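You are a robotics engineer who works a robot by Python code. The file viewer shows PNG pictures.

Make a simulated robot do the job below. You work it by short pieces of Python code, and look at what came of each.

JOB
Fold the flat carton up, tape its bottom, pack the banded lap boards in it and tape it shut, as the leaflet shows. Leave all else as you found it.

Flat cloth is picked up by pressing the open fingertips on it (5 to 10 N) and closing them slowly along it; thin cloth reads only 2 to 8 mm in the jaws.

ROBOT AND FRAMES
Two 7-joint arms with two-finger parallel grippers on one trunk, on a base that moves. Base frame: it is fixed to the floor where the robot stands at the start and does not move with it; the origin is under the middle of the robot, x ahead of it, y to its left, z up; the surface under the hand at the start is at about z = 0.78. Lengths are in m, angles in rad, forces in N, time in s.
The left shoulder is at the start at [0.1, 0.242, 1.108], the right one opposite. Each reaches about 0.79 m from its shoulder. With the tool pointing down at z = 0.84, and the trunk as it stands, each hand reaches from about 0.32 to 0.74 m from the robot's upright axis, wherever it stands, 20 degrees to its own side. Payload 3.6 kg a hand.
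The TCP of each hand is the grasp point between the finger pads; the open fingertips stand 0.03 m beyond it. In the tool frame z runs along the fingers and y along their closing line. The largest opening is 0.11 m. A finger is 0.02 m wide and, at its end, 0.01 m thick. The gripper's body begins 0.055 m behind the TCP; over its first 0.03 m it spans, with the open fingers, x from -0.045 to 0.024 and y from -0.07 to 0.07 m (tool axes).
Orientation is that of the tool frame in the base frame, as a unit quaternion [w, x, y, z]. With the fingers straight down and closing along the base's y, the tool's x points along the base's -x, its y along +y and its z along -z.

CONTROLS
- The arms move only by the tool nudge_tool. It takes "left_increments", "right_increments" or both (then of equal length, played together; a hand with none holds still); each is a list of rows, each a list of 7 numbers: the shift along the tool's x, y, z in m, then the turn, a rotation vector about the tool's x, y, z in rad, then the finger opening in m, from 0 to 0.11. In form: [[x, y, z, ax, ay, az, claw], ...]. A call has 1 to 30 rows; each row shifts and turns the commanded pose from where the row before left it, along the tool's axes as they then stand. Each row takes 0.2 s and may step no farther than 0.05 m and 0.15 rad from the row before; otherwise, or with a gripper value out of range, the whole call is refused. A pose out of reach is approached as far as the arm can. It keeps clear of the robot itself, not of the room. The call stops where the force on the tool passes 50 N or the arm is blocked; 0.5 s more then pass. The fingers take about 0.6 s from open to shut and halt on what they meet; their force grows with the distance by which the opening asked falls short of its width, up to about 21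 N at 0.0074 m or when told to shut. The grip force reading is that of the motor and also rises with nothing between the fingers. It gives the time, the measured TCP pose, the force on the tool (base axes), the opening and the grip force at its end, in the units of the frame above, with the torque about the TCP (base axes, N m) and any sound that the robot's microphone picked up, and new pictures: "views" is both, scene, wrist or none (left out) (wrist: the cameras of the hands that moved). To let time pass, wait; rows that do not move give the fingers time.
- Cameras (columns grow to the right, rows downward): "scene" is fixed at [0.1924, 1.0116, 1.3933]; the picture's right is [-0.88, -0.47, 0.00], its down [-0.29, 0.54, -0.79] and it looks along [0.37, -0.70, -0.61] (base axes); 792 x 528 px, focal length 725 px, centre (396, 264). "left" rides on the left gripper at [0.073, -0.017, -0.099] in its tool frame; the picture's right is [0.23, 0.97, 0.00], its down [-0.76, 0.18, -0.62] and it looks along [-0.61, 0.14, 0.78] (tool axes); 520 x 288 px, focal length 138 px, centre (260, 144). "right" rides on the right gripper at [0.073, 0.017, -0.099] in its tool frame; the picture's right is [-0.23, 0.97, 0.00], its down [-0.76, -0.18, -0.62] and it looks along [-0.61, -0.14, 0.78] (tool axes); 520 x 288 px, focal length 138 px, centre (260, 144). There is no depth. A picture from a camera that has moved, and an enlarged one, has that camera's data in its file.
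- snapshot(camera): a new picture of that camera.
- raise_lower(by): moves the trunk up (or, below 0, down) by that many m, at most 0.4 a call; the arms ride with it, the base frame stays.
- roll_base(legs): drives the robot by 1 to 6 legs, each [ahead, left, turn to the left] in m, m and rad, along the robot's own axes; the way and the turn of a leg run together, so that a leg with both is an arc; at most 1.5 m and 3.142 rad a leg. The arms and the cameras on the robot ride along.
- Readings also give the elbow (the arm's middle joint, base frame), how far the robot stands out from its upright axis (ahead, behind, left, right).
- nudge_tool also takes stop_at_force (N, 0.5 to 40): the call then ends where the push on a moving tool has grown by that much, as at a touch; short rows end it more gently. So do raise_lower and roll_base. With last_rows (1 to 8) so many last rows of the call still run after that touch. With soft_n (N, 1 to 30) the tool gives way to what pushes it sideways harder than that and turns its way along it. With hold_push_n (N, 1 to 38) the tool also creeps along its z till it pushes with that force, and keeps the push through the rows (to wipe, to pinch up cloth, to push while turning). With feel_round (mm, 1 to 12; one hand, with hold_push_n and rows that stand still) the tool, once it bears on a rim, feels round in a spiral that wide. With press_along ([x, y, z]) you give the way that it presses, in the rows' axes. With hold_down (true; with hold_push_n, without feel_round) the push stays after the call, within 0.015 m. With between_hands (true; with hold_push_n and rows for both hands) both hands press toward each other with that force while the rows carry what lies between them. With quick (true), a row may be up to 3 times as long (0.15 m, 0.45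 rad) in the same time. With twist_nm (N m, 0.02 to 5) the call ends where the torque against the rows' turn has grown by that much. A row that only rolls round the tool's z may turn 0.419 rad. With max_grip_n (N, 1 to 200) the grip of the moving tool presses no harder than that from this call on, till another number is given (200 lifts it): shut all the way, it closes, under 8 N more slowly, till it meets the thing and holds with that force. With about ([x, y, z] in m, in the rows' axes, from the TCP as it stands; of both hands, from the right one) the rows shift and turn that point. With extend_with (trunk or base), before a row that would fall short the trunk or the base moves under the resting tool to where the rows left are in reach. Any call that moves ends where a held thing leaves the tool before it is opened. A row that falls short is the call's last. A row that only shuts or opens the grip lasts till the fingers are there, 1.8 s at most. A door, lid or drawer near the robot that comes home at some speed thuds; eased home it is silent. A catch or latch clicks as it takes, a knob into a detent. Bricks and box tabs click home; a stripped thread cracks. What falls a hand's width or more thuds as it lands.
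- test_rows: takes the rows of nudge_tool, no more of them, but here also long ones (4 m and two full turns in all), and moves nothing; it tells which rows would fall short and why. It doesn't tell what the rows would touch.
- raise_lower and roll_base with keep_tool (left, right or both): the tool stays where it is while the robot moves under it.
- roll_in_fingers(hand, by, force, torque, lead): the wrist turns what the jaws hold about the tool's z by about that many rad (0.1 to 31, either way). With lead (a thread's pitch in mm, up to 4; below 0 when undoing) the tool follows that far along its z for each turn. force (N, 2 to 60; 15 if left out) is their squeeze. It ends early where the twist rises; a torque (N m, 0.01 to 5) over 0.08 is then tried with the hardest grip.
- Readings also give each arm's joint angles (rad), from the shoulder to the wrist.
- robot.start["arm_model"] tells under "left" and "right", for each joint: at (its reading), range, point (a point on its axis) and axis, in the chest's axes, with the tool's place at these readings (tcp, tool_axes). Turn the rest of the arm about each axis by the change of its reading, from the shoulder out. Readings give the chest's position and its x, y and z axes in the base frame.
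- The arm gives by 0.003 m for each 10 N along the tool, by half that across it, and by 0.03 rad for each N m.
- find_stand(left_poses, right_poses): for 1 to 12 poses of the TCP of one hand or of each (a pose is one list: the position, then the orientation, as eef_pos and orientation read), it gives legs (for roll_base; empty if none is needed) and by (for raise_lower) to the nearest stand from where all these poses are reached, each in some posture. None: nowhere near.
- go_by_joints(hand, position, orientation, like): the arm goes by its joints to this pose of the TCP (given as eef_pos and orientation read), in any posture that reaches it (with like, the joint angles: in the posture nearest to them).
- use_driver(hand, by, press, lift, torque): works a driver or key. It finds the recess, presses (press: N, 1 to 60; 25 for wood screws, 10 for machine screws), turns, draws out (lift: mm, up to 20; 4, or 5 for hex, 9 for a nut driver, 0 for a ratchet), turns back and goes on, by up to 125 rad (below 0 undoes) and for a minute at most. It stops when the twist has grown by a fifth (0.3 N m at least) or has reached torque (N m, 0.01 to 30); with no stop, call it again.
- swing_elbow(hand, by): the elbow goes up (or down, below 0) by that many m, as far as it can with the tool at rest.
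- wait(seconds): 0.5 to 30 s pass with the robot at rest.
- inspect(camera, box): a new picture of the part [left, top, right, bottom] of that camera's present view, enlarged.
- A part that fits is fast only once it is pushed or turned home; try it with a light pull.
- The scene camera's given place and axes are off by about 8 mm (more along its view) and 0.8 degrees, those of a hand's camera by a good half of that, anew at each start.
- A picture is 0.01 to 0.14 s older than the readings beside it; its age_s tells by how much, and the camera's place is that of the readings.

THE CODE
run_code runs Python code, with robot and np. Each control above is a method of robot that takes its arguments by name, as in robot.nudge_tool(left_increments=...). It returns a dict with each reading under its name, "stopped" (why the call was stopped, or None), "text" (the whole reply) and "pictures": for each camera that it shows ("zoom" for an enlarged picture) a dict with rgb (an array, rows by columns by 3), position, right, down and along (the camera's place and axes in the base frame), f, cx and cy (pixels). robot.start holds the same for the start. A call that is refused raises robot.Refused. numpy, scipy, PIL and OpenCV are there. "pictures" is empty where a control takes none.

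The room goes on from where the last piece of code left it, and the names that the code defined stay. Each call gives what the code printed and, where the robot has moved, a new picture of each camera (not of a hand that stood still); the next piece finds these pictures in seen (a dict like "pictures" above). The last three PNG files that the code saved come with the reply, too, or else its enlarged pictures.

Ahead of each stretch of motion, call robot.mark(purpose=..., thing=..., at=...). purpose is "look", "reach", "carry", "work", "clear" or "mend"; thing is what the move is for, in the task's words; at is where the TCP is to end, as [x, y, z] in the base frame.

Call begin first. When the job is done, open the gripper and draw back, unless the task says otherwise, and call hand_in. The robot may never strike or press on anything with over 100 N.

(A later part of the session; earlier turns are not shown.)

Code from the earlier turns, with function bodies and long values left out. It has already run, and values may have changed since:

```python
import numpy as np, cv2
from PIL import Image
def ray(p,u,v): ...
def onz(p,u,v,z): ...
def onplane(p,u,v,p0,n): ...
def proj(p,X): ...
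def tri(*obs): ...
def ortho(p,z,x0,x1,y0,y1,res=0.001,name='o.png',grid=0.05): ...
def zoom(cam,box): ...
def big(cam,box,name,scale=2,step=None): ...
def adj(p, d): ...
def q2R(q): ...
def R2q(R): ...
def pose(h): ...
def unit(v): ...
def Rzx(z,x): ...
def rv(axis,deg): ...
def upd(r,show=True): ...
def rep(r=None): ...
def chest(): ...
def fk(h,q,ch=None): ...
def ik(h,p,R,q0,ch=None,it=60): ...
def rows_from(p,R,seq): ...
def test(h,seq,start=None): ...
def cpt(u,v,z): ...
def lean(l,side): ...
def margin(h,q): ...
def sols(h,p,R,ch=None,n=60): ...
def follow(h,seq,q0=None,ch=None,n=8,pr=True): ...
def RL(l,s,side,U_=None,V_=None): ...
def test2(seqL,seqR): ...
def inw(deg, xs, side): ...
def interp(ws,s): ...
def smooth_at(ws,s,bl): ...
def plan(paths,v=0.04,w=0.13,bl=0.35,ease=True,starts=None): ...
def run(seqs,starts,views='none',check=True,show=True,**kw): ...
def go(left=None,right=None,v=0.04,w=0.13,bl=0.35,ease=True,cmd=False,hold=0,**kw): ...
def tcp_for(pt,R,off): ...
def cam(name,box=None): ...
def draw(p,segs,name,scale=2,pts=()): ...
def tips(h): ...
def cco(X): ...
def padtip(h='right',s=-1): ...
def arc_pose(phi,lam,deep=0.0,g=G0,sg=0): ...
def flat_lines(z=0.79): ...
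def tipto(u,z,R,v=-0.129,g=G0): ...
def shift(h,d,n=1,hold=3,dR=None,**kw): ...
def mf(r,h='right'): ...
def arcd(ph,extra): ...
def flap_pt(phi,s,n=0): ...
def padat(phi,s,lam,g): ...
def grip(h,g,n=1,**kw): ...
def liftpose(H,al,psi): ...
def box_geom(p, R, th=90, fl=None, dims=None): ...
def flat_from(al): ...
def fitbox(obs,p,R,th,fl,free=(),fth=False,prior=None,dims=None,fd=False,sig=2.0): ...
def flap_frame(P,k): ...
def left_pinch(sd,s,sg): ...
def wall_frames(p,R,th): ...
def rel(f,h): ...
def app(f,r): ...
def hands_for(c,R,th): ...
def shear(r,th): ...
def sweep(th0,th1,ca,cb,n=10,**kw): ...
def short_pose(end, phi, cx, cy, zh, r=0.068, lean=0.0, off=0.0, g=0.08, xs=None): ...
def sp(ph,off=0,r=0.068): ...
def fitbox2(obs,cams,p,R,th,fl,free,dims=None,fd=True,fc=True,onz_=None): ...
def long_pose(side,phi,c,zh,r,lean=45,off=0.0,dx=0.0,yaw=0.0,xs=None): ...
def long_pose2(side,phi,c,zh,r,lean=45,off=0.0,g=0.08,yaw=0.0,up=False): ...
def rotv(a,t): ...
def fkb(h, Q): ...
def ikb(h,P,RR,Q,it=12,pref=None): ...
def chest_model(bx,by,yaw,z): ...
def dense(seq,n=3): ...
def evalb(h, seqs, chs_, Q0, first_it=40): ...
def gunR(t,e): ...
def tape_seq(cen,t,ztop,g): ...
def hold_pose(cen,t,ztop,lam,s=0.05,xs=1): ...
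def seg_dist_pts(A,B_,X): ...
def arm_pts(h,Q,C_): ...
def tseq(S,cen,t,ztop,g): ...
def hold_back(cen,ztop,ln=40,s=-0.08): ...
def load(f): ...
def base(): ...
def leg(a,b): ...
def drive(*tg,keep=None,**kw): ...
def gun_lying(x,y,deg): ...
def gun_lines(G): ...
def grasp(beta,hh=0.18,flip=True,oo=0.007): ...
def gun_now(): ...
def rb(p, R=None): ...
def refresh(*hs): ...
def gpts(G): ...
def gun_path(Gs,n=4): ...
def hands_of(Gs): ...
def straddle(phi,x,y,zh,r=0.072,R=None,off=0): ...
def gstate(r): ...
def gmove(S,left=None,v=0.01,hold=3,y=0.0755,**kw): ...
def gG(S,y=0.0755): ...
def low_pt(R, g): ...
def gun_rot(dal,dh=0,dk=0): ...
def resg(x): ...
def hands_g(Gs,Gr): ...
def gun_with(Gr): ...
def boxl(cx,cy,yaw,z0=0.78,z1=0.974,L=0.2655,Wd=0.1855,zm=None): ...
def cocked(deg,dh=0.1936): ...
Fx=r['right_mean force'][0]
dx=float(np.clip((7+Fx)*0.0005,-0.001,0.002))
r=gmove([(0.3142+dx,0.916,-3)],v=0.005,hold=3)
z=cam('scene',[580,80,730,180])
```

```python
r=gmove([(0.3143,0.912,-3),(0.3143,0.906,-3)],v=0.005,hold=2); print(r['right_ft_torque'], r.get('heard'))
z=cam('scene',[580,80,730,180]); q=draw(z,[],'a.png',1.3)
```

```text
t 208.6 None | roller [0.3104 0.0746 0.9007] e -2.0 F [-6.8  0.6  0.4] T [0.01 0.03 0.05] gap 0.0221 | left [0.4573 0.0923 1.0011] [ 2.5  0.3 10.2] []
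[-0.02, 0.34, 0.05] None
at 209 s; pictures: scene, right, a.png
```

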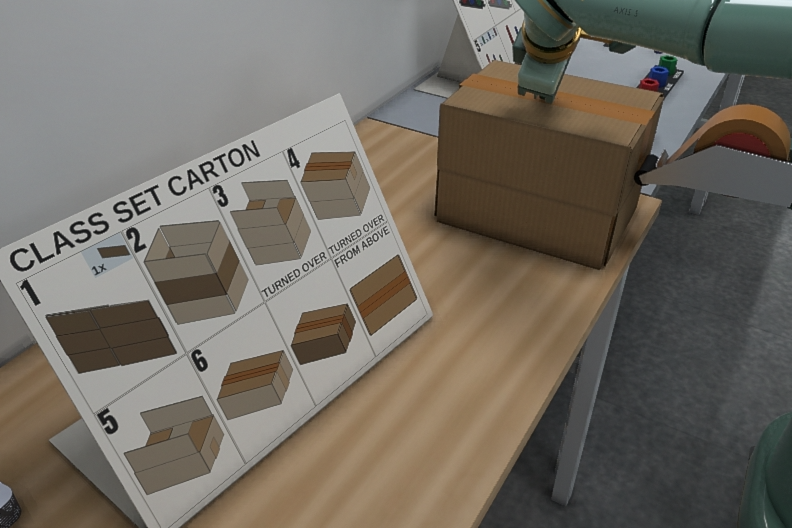

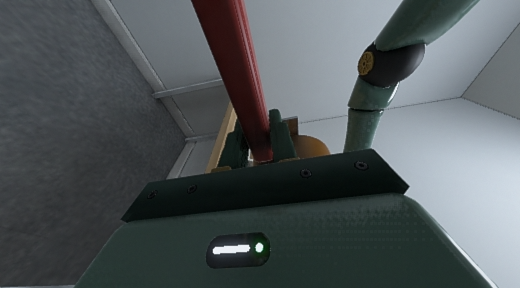

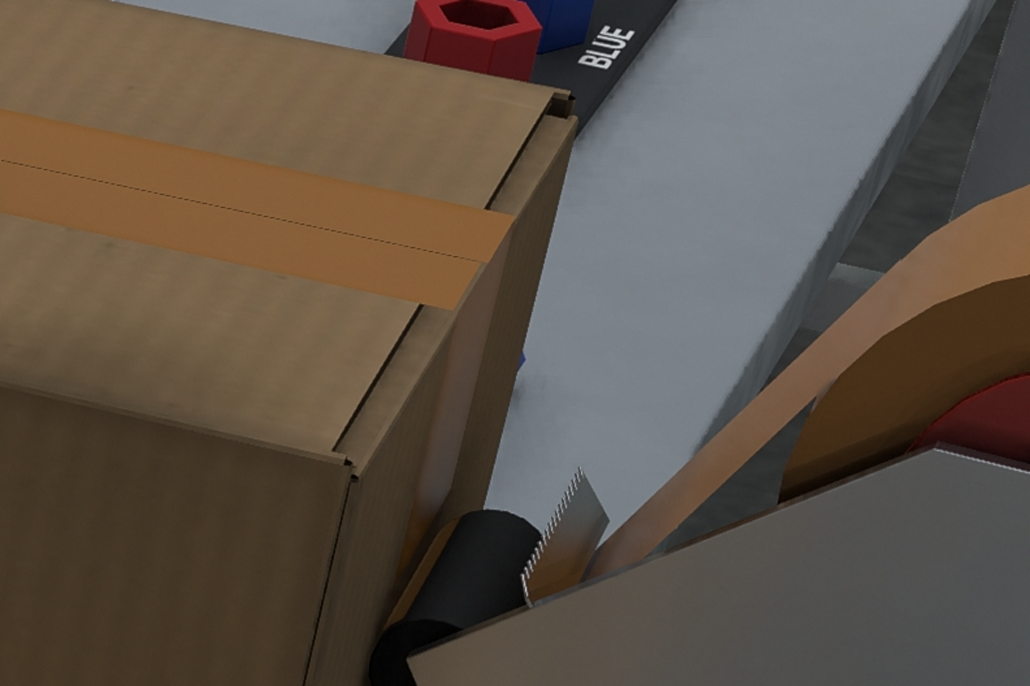

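```python
z=cam('scene',[600,100,690,200]); 
rgb=np.clip((z['rgb'].astype(float)/255)**0.7*300,0,255).astype(np.uint8); z2=dict(z); z2['rgb']=rgb
segs=[[[0.3225,0.0755+0.032,zz],[0.3225,0.0755+0.045,zz]] for zz in np.arange(0.974,0.89,-0.01)]+[[[0.3225,0.0755-0.032,zz],[0.3225,0.0755-0.045,zz]] for zz in np.arange(0.974,0.89,-0.01)]
q=draw(z2,segs,'a.png',1.8); print(z['rgb'].shape)
z=cam('right',[260,95,340,160]); draw(z,[],'b.png',1.5)
```

```text
(528, 792, 3)
at 209 s; pictures: a.png, b.png
```

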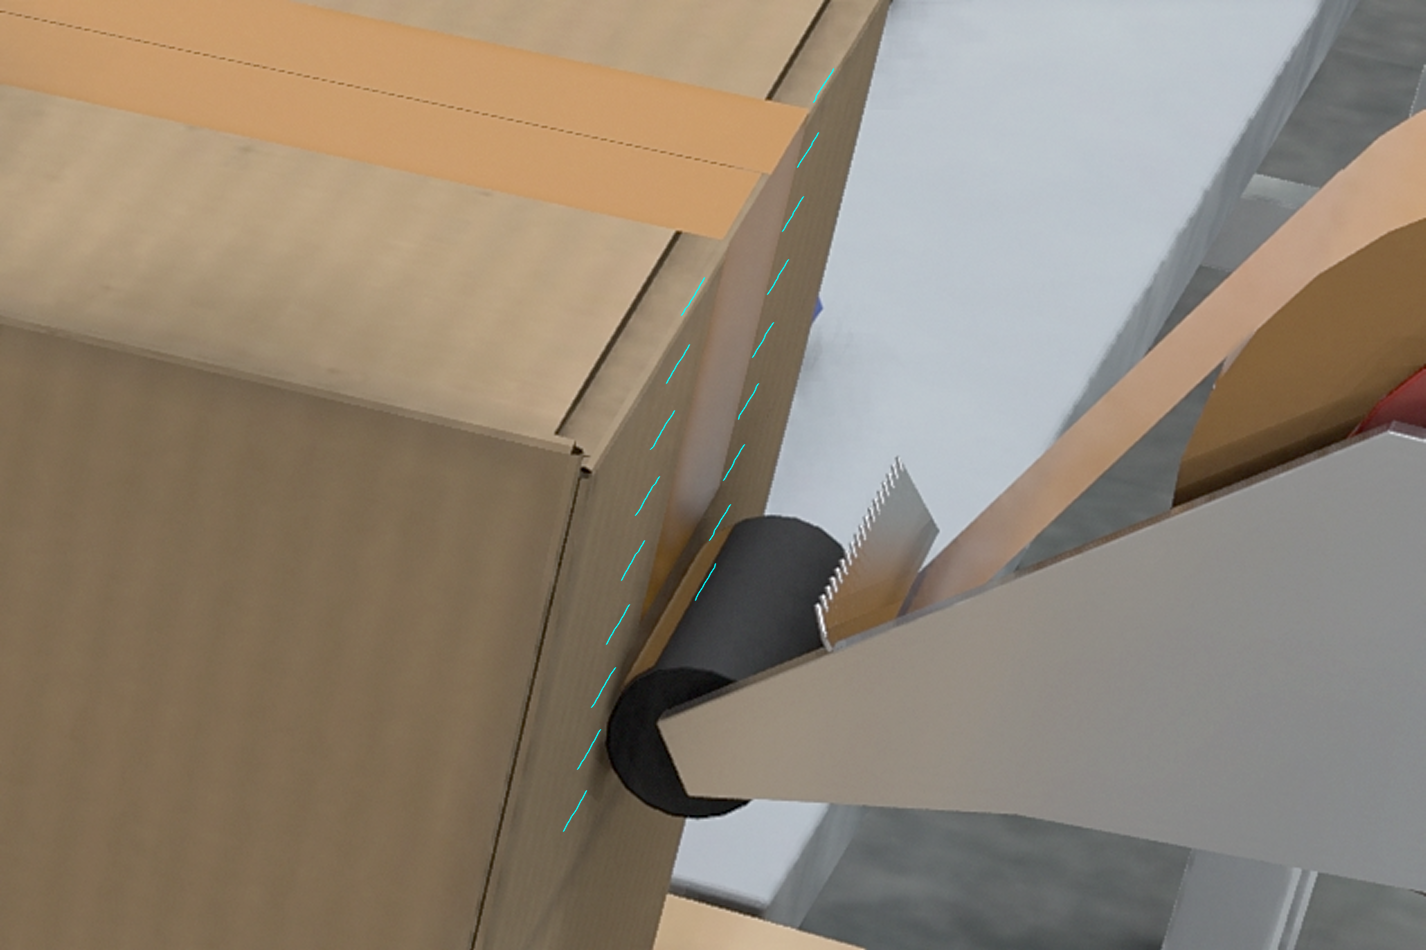

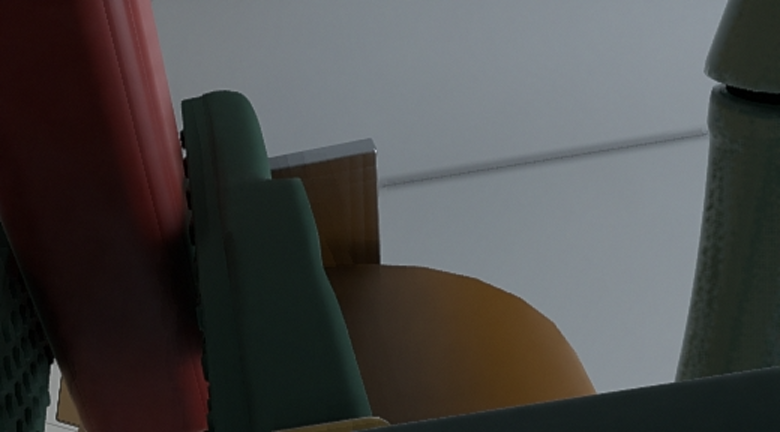

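```python
robot.mark(purpose='work',thing='cut the tape with the gun blade',at=[0.22,0.07,1.08])
Gs=gG([(0.3105,0.906,2),(0.309,0.906,25),(0.3095,0.905,48),(0.309,0.905,54)])
r=go(right=hands_of(Gs),cmd=True,v=0.02,w=0.12,bl=0.3,hold=3,show=False); gstate(r); print(r['right_ft_torque'], r.get('heard'),r['right_joint angles'])
z=cam('scene',[570,60,750,200]); q=draw(z,[],'a.png',1.3)
```

```text
t 211.5 None | roller [0.302  0.0758 0.9064] e 55.0 F [-7.7 -0.6  5. ] T [-0.01  0.4   0.03] gap 0.022 | left [0.4572 0.0926 1.0011] [3.9 0.8 9.7] []
[-0.05, 0.63, 0.03] None [0.74, 0.063, -0.834, 1.792, -2.093, 0.906, -1.445]
at 212 s; pictures: scene, right, a.png
```

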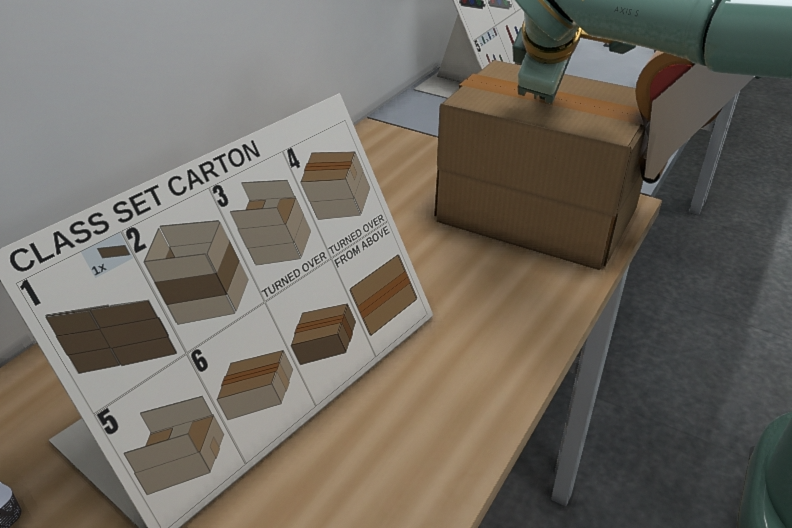

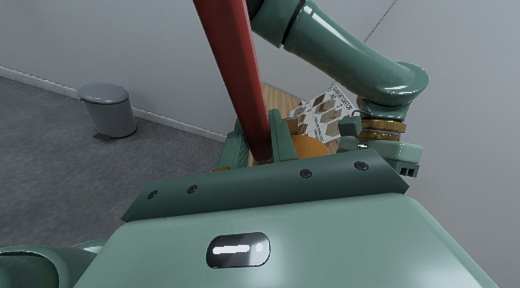

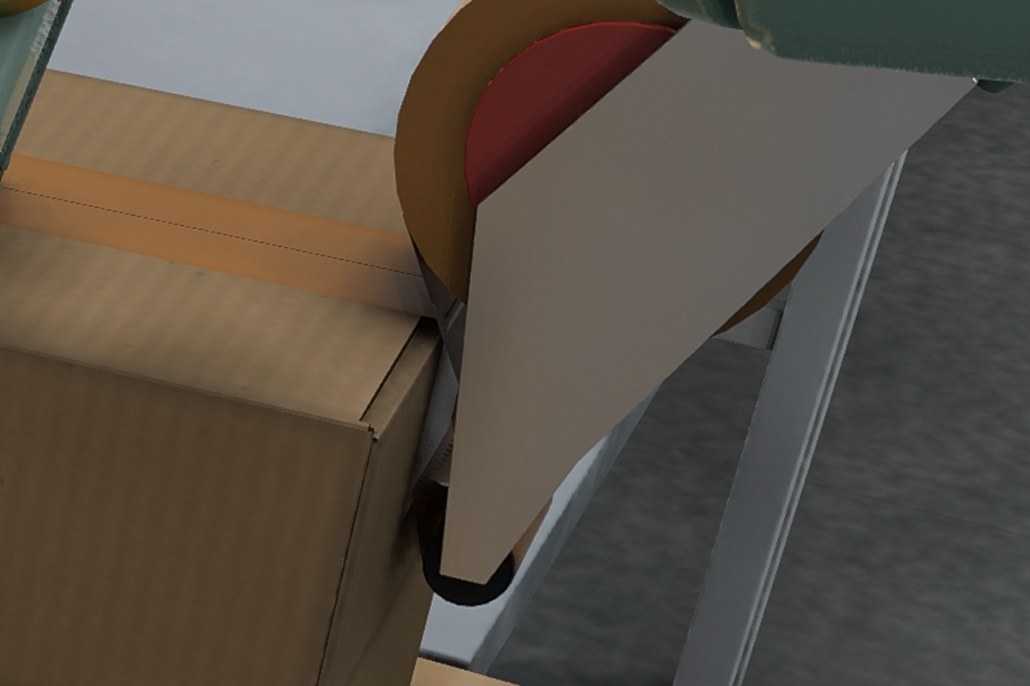

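```python
r=gmove([(0.297,0.905,55),(0.285,0.905,56)],v=0.006,hold=3); print(r['right_ft_torque'], r.get('heard'))
z=cam('scene',[600,110,732,198]); rgb=np.clip((z['rgb'].astype(float)/255)**0.7*300,0,255).astype(np.uint8); z2=dict(z); z2['rgb']=rgb; q=draw(z2,[],'a.png',1.6)
```

```text
t 213.2 None | roller [0.2853 0.0751 0.9054] e 55.9 F [-0.3 -0.1  0.2] T [-0.01  0.01 -0.02] gap 0.022 | left [0.4573 0.0925 1.0009] [ 0.5  1.4 11. ] []
[-0.04, 0.24, -0.02] None
at 213 s; pictures: scene, right, a.png
```

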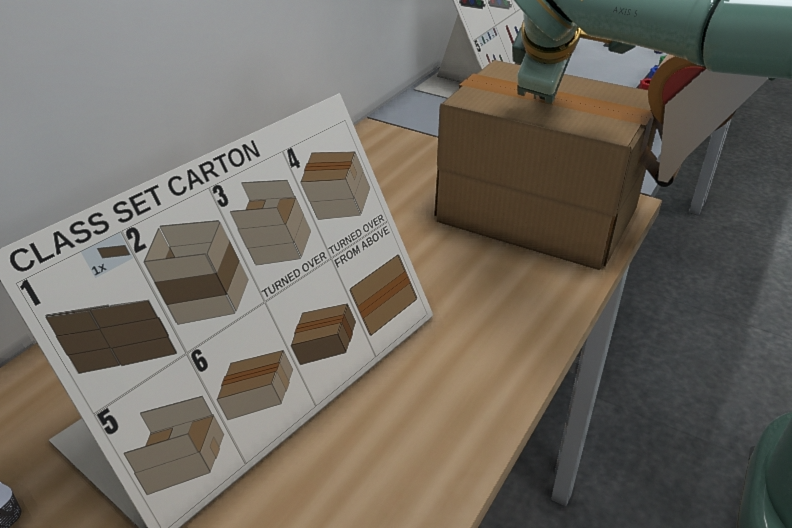

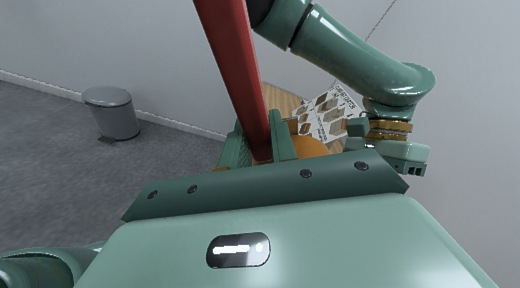

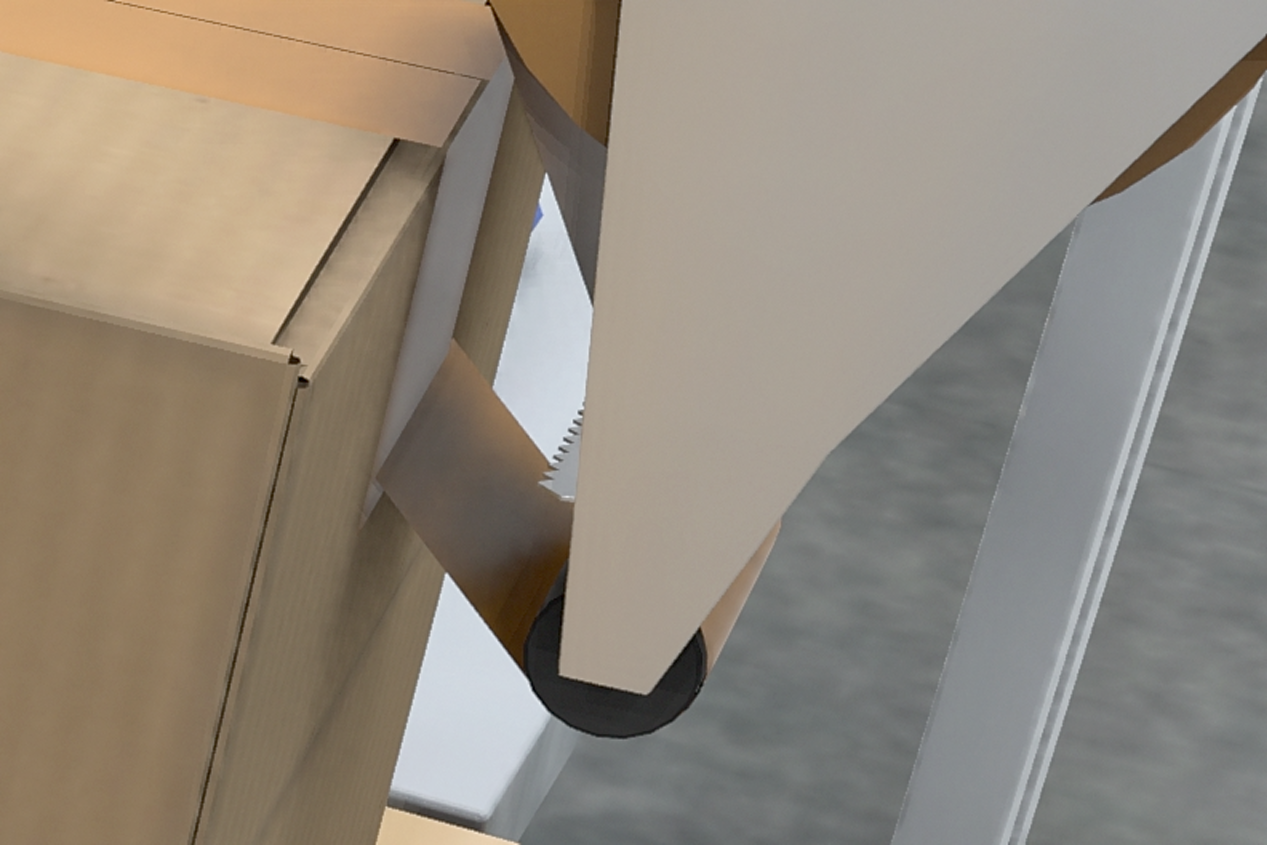

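```python
r=gmove([(0.297,0.897,47),(0.3095,0.893,42)],v=0.006,hold=3); print(r['right_ft_torque'], r.get('heard'))
def look(name='a.png',box=[600,120,732,208],segs=(),sc=1.6):
    z=cam('scene',box); rgb=np.clip((z['rgb'].astype(float)/255)**0.7*300,0,255).astype(np.uint8); z2=dict(z); z2['rgb']=rgb; return draw(z2,segs,name,sc)
q=look()
```

```text
t 215.7 None | roller [0.3079 0.0743 0.8909] e 42.6 F [-0.2  0.1 -0.1] T [-0.02  0.01  0.03] gap 0.022 | left [0.4573 0.0925 1.0009] [ 0.4  0.3 10.8] []
[-0.05, 0.28, 0.03] None
at 216 s; pictures: scene, right, a.png
```

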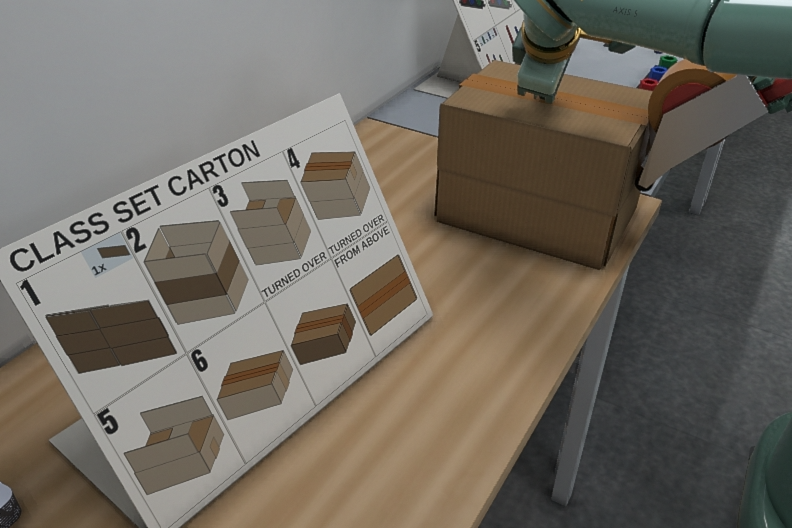

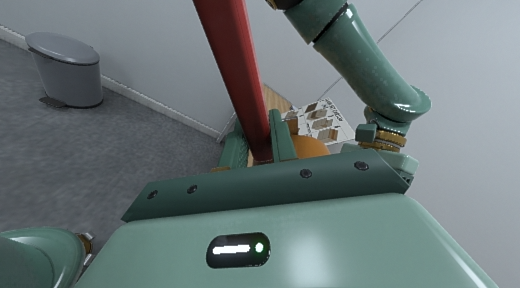

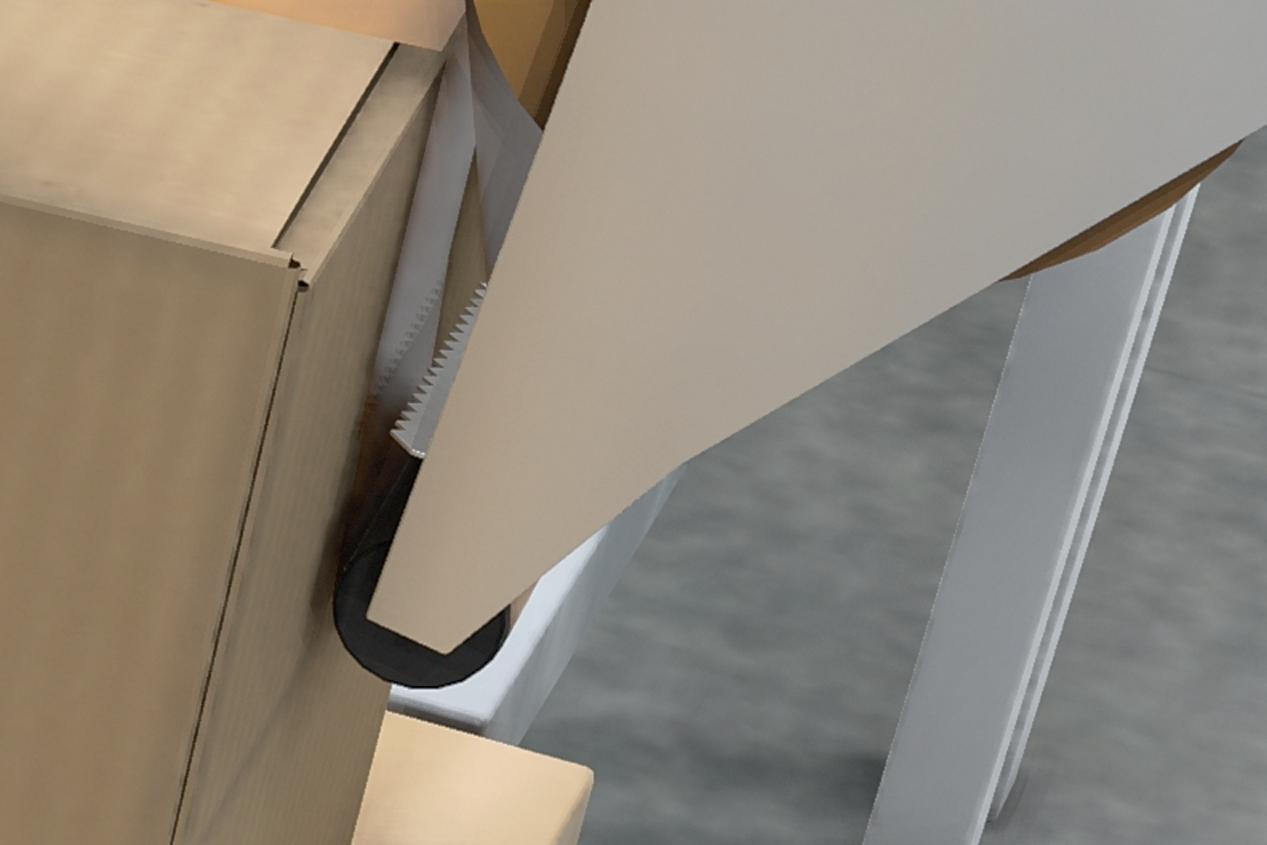

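```python
r=gmove([(0.3135,0.892,44),(0.3145,0.886,43.5)],v=0.003,hold=3); print(r['right_ft_torque'], r.get('heard'))
q=look()
```

```text
t 217.8 None | roller [0.3098 0.0766 0.8895] e 43.4 F [-10.   -1.    7.2] T [ 0.02 -0.06  0.03] gap 0.0218 | left [0.457  0.0926 1.0017] [3.9 1.4 9.4] []
[-0.02, 0.21, 0.03] None
at 218 s; pictures: scene, right, a.png
```

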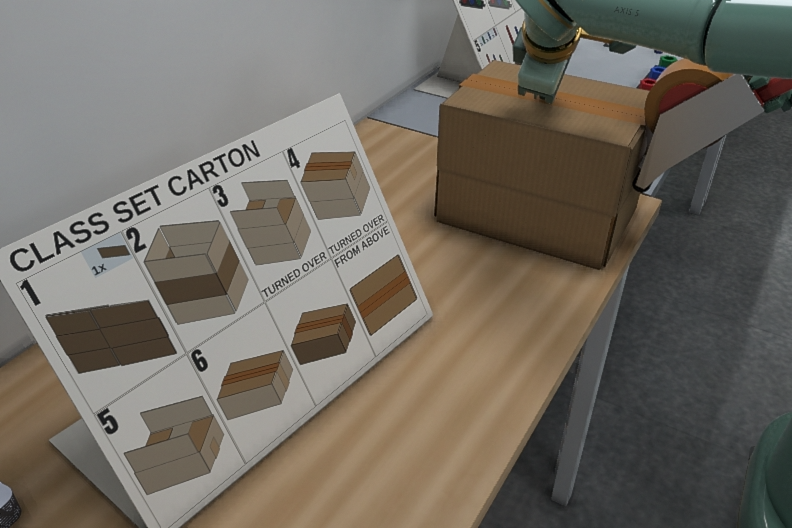

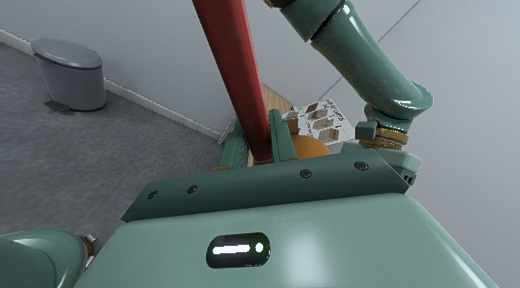

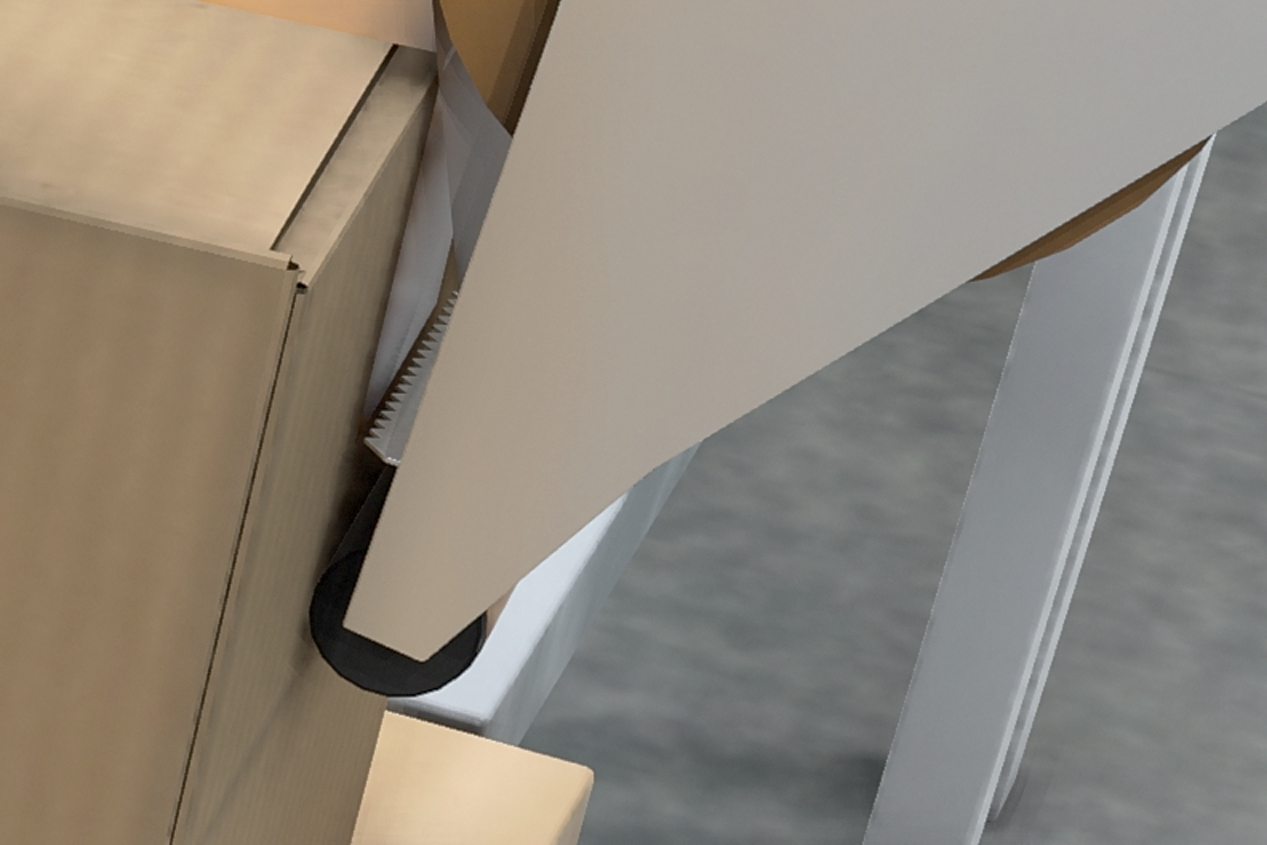

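```python
z=cam('scene',[615,150,665,200]); rgb=np.clip((z['rgb'].astype(float)/255)**0.45*330-30,0,255).astype(np.uint8); z2=dict(z); z2['rgb']=rgb
print(z['rgb'].shape,z['f']); 
im=Image.fromarray(rgb); w,h_=im.size; im.crop((w//2-200,h_//2-200,w//2+200,h_//2+200)).resize((1100,1100),Image.LANCZOS).save('a.png')
q=look('b.png',[580,40,792,200],gun_lines(gun_now()),1.4)
```

```text
(528, 792, 3) 7659.5
at 218 s; pictures: a.png, b.png
```

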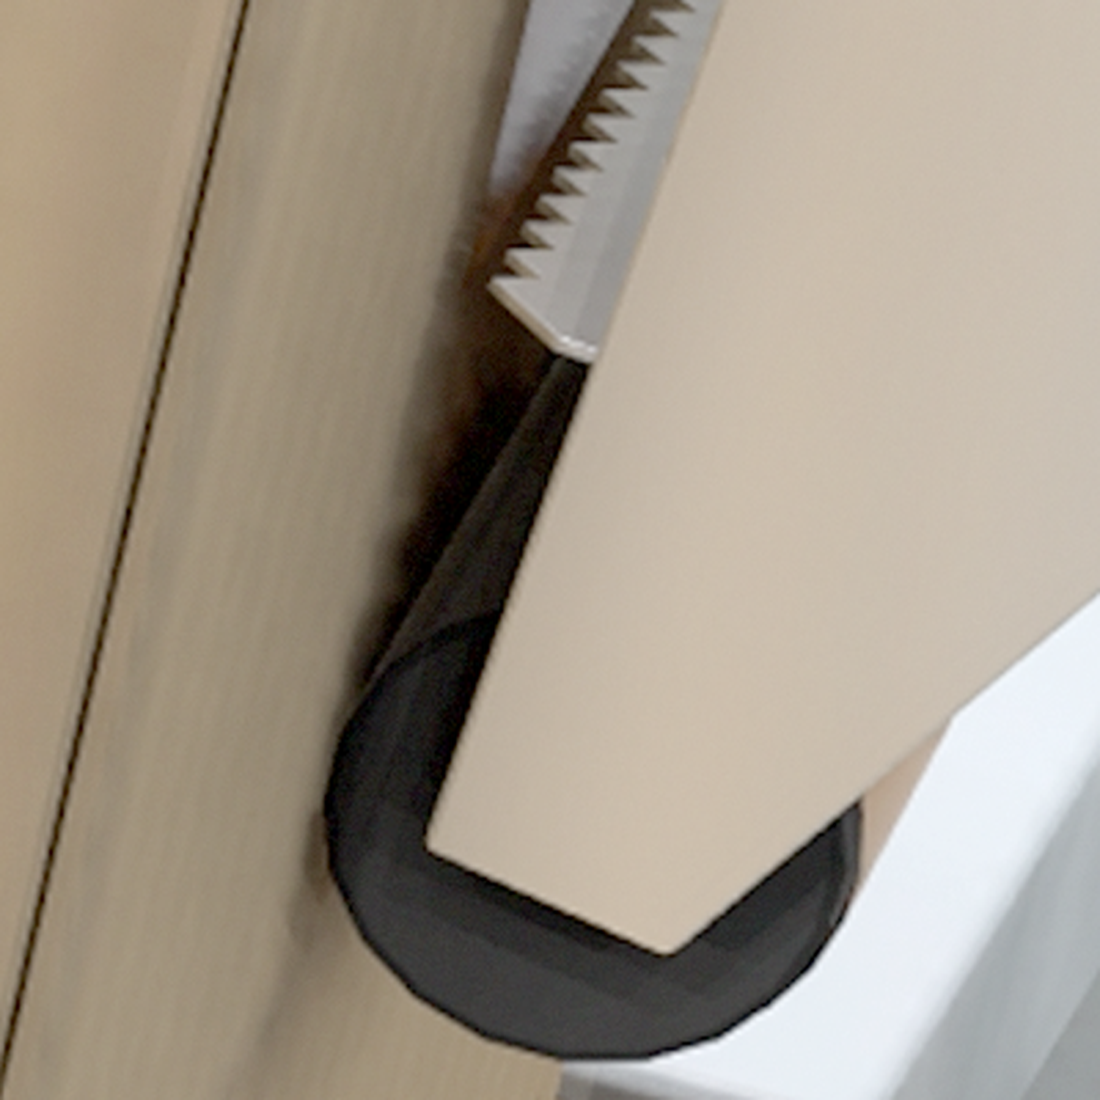

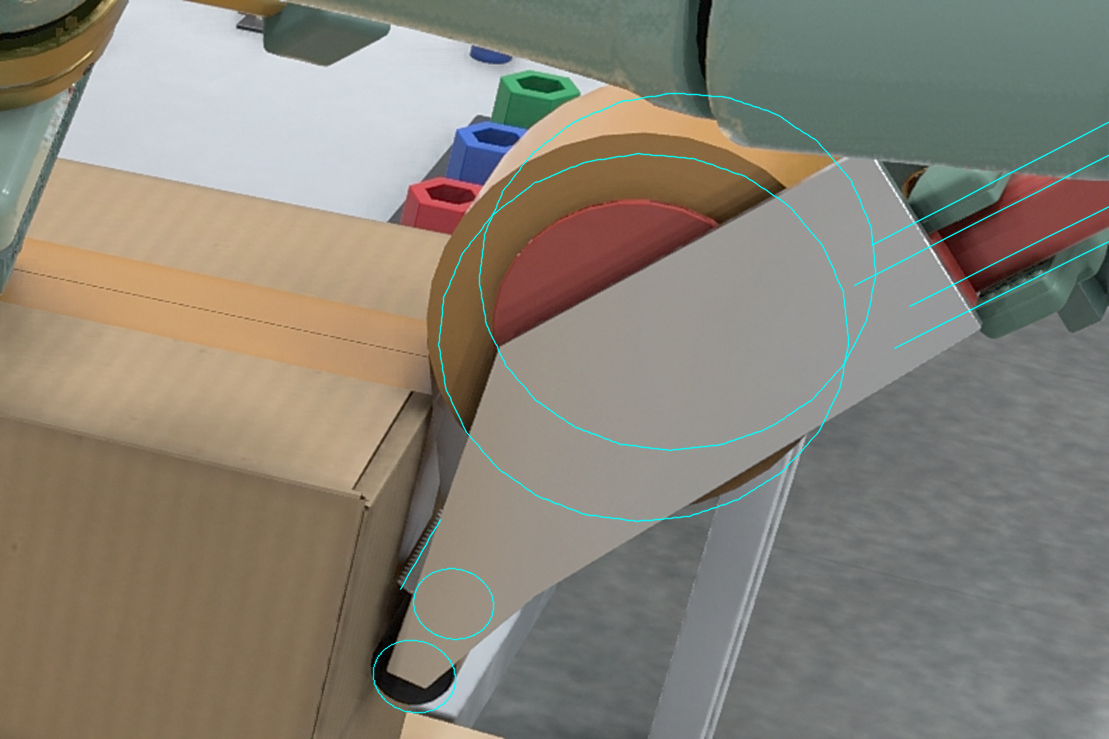

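```python
r=gmove([(0.3125,0.880,40),(0.3120,0.866,37.5)],v=0.008,hold=1); print(r['right_ft_torque'], r.get('heard'))
q=look('b.png',[590,130,722,218])
r=gmove([(0.294,0.872,41)],v=0.01,hold=2); print(r['right_ft_torque'], r.get('heard'))
q=look('a.png',[590,130,722,218])
```

```text
t 219.5 None | roller [0.3112 0.0758 0.8649] e 37.8 F [0.1 0.6 0.3] T [-0.02  0.12 -0.01] gap 0.022 | left [0.4571 0.0923 1.0014] [ 1.3  2.2 11. ] []
[-0.05, 0.41, -0.01] None
t 220.4 None | roller [0.294  0.0755 0.8733] e 41.0 F [-0.1  0.1 -0.2] T [ 0.02 -0.01  0.  ] gap 0.022 | left [0.4571 0.0923 1.0014] [ 0.6  1.4 10.3] []
[-0.01, 0.27, 0.0] None
at 220 s; pictures: scene, right, b.png, a.png
```

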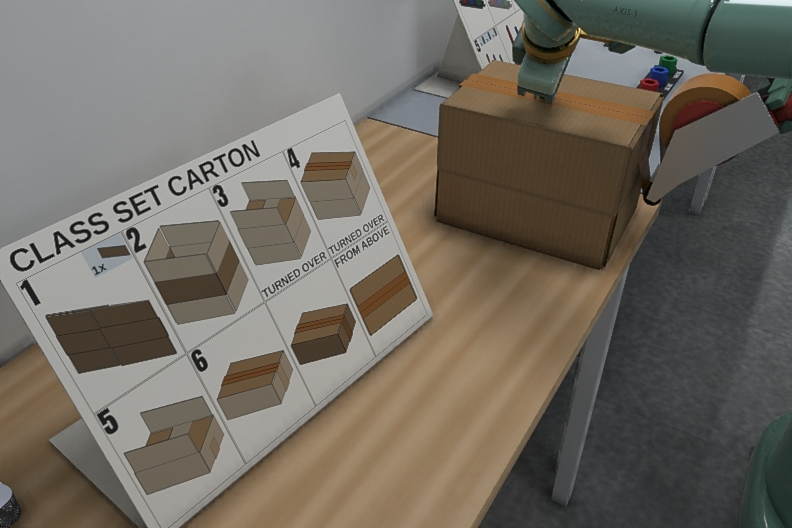

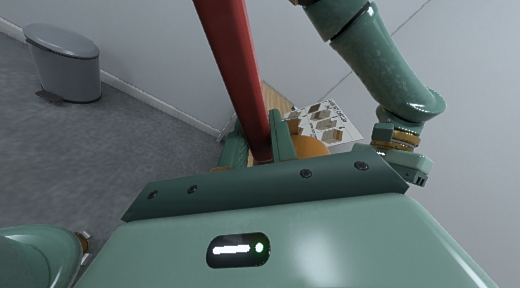

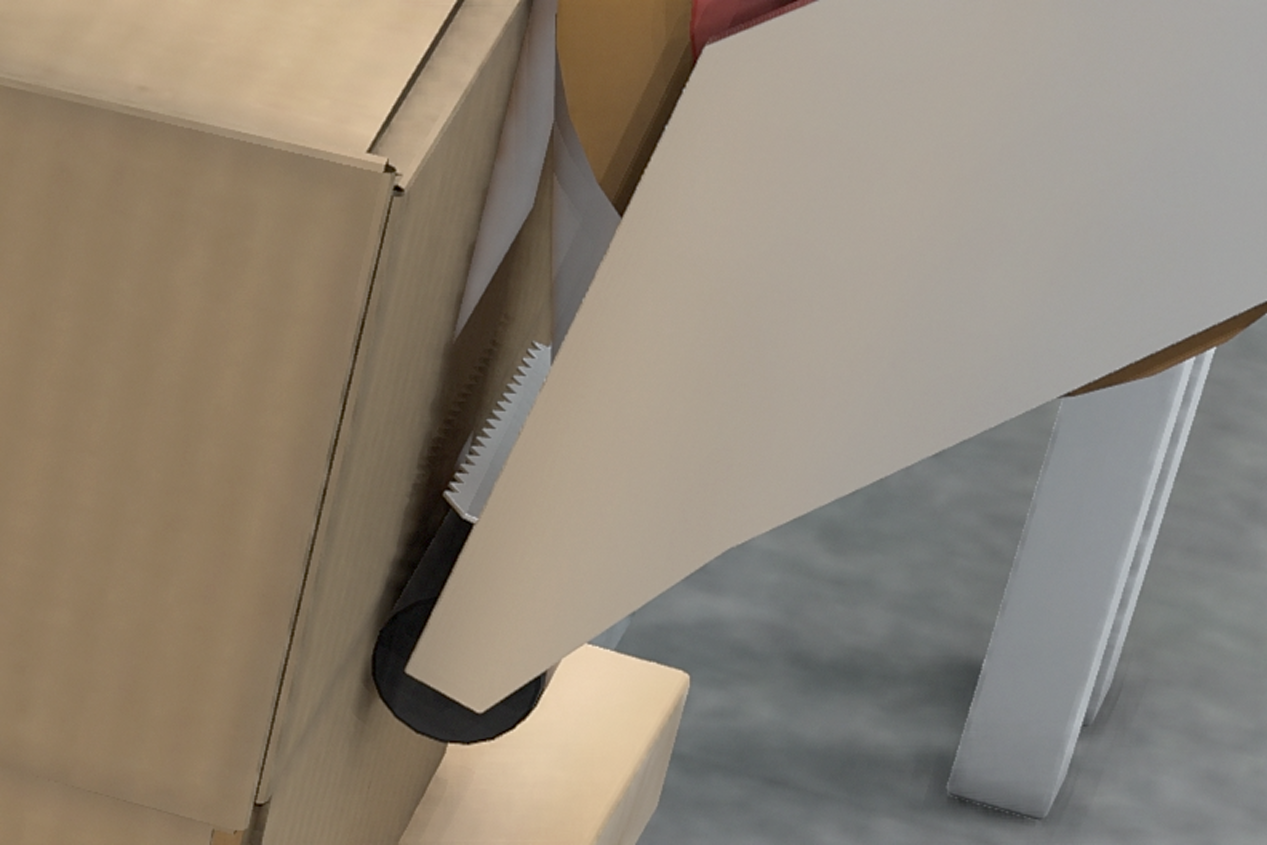

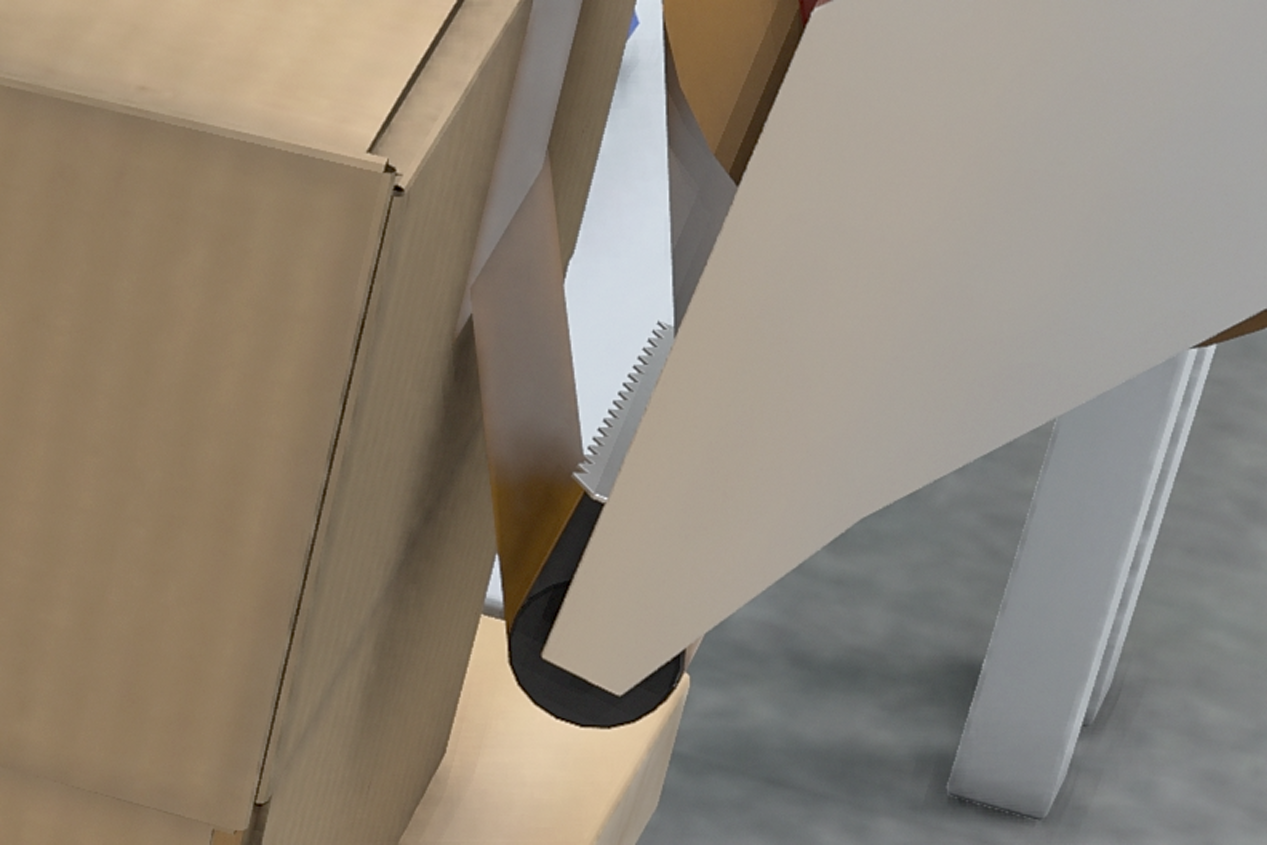

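```python
r=gmove([(0.298,0.905,48),(0.301,0.921,59)],v=0.015,hold=0); print(r['right_ft_torque'], r.get('heard'))
r=gmove([(0.314,0.921,60)],v=0.003,hold=0,stop_at_force=3.5); print(r['right_ft_torque'], r.get('heard'))
q=look('a.png',[590,100,722,188])
```

```text
t 222.6 None | roller [0.3005 0.0738 0.9217] e 59.0 F [-0.6 -0.5  0.4] T [ 0.01  0.02 -0.05] gap 0.0219 | left [0.4571 0.0922 1.0014] [ 0.8  1.4 10.8] []
[-0.02, 0.24, -0.05] None
t 224.2 stopped in row 6 (right hand): the force on the tool changed by as much as was asked; the commanded pose now lies on the row's line, as far along as the tool got | roller [0.3066 0.0741 0.9218] e 60.0 F [-1.2  0.5  1.1] T [0.04 0.07 0.03] gap 0.0221 | left [0.4571 0.0939 1.0032] [-1.   0.3  3.6] [('heard', 'snap')]
[0.0, 0.28, 0.03] snap
at 224 s; pictures: scene, right, a.png
```

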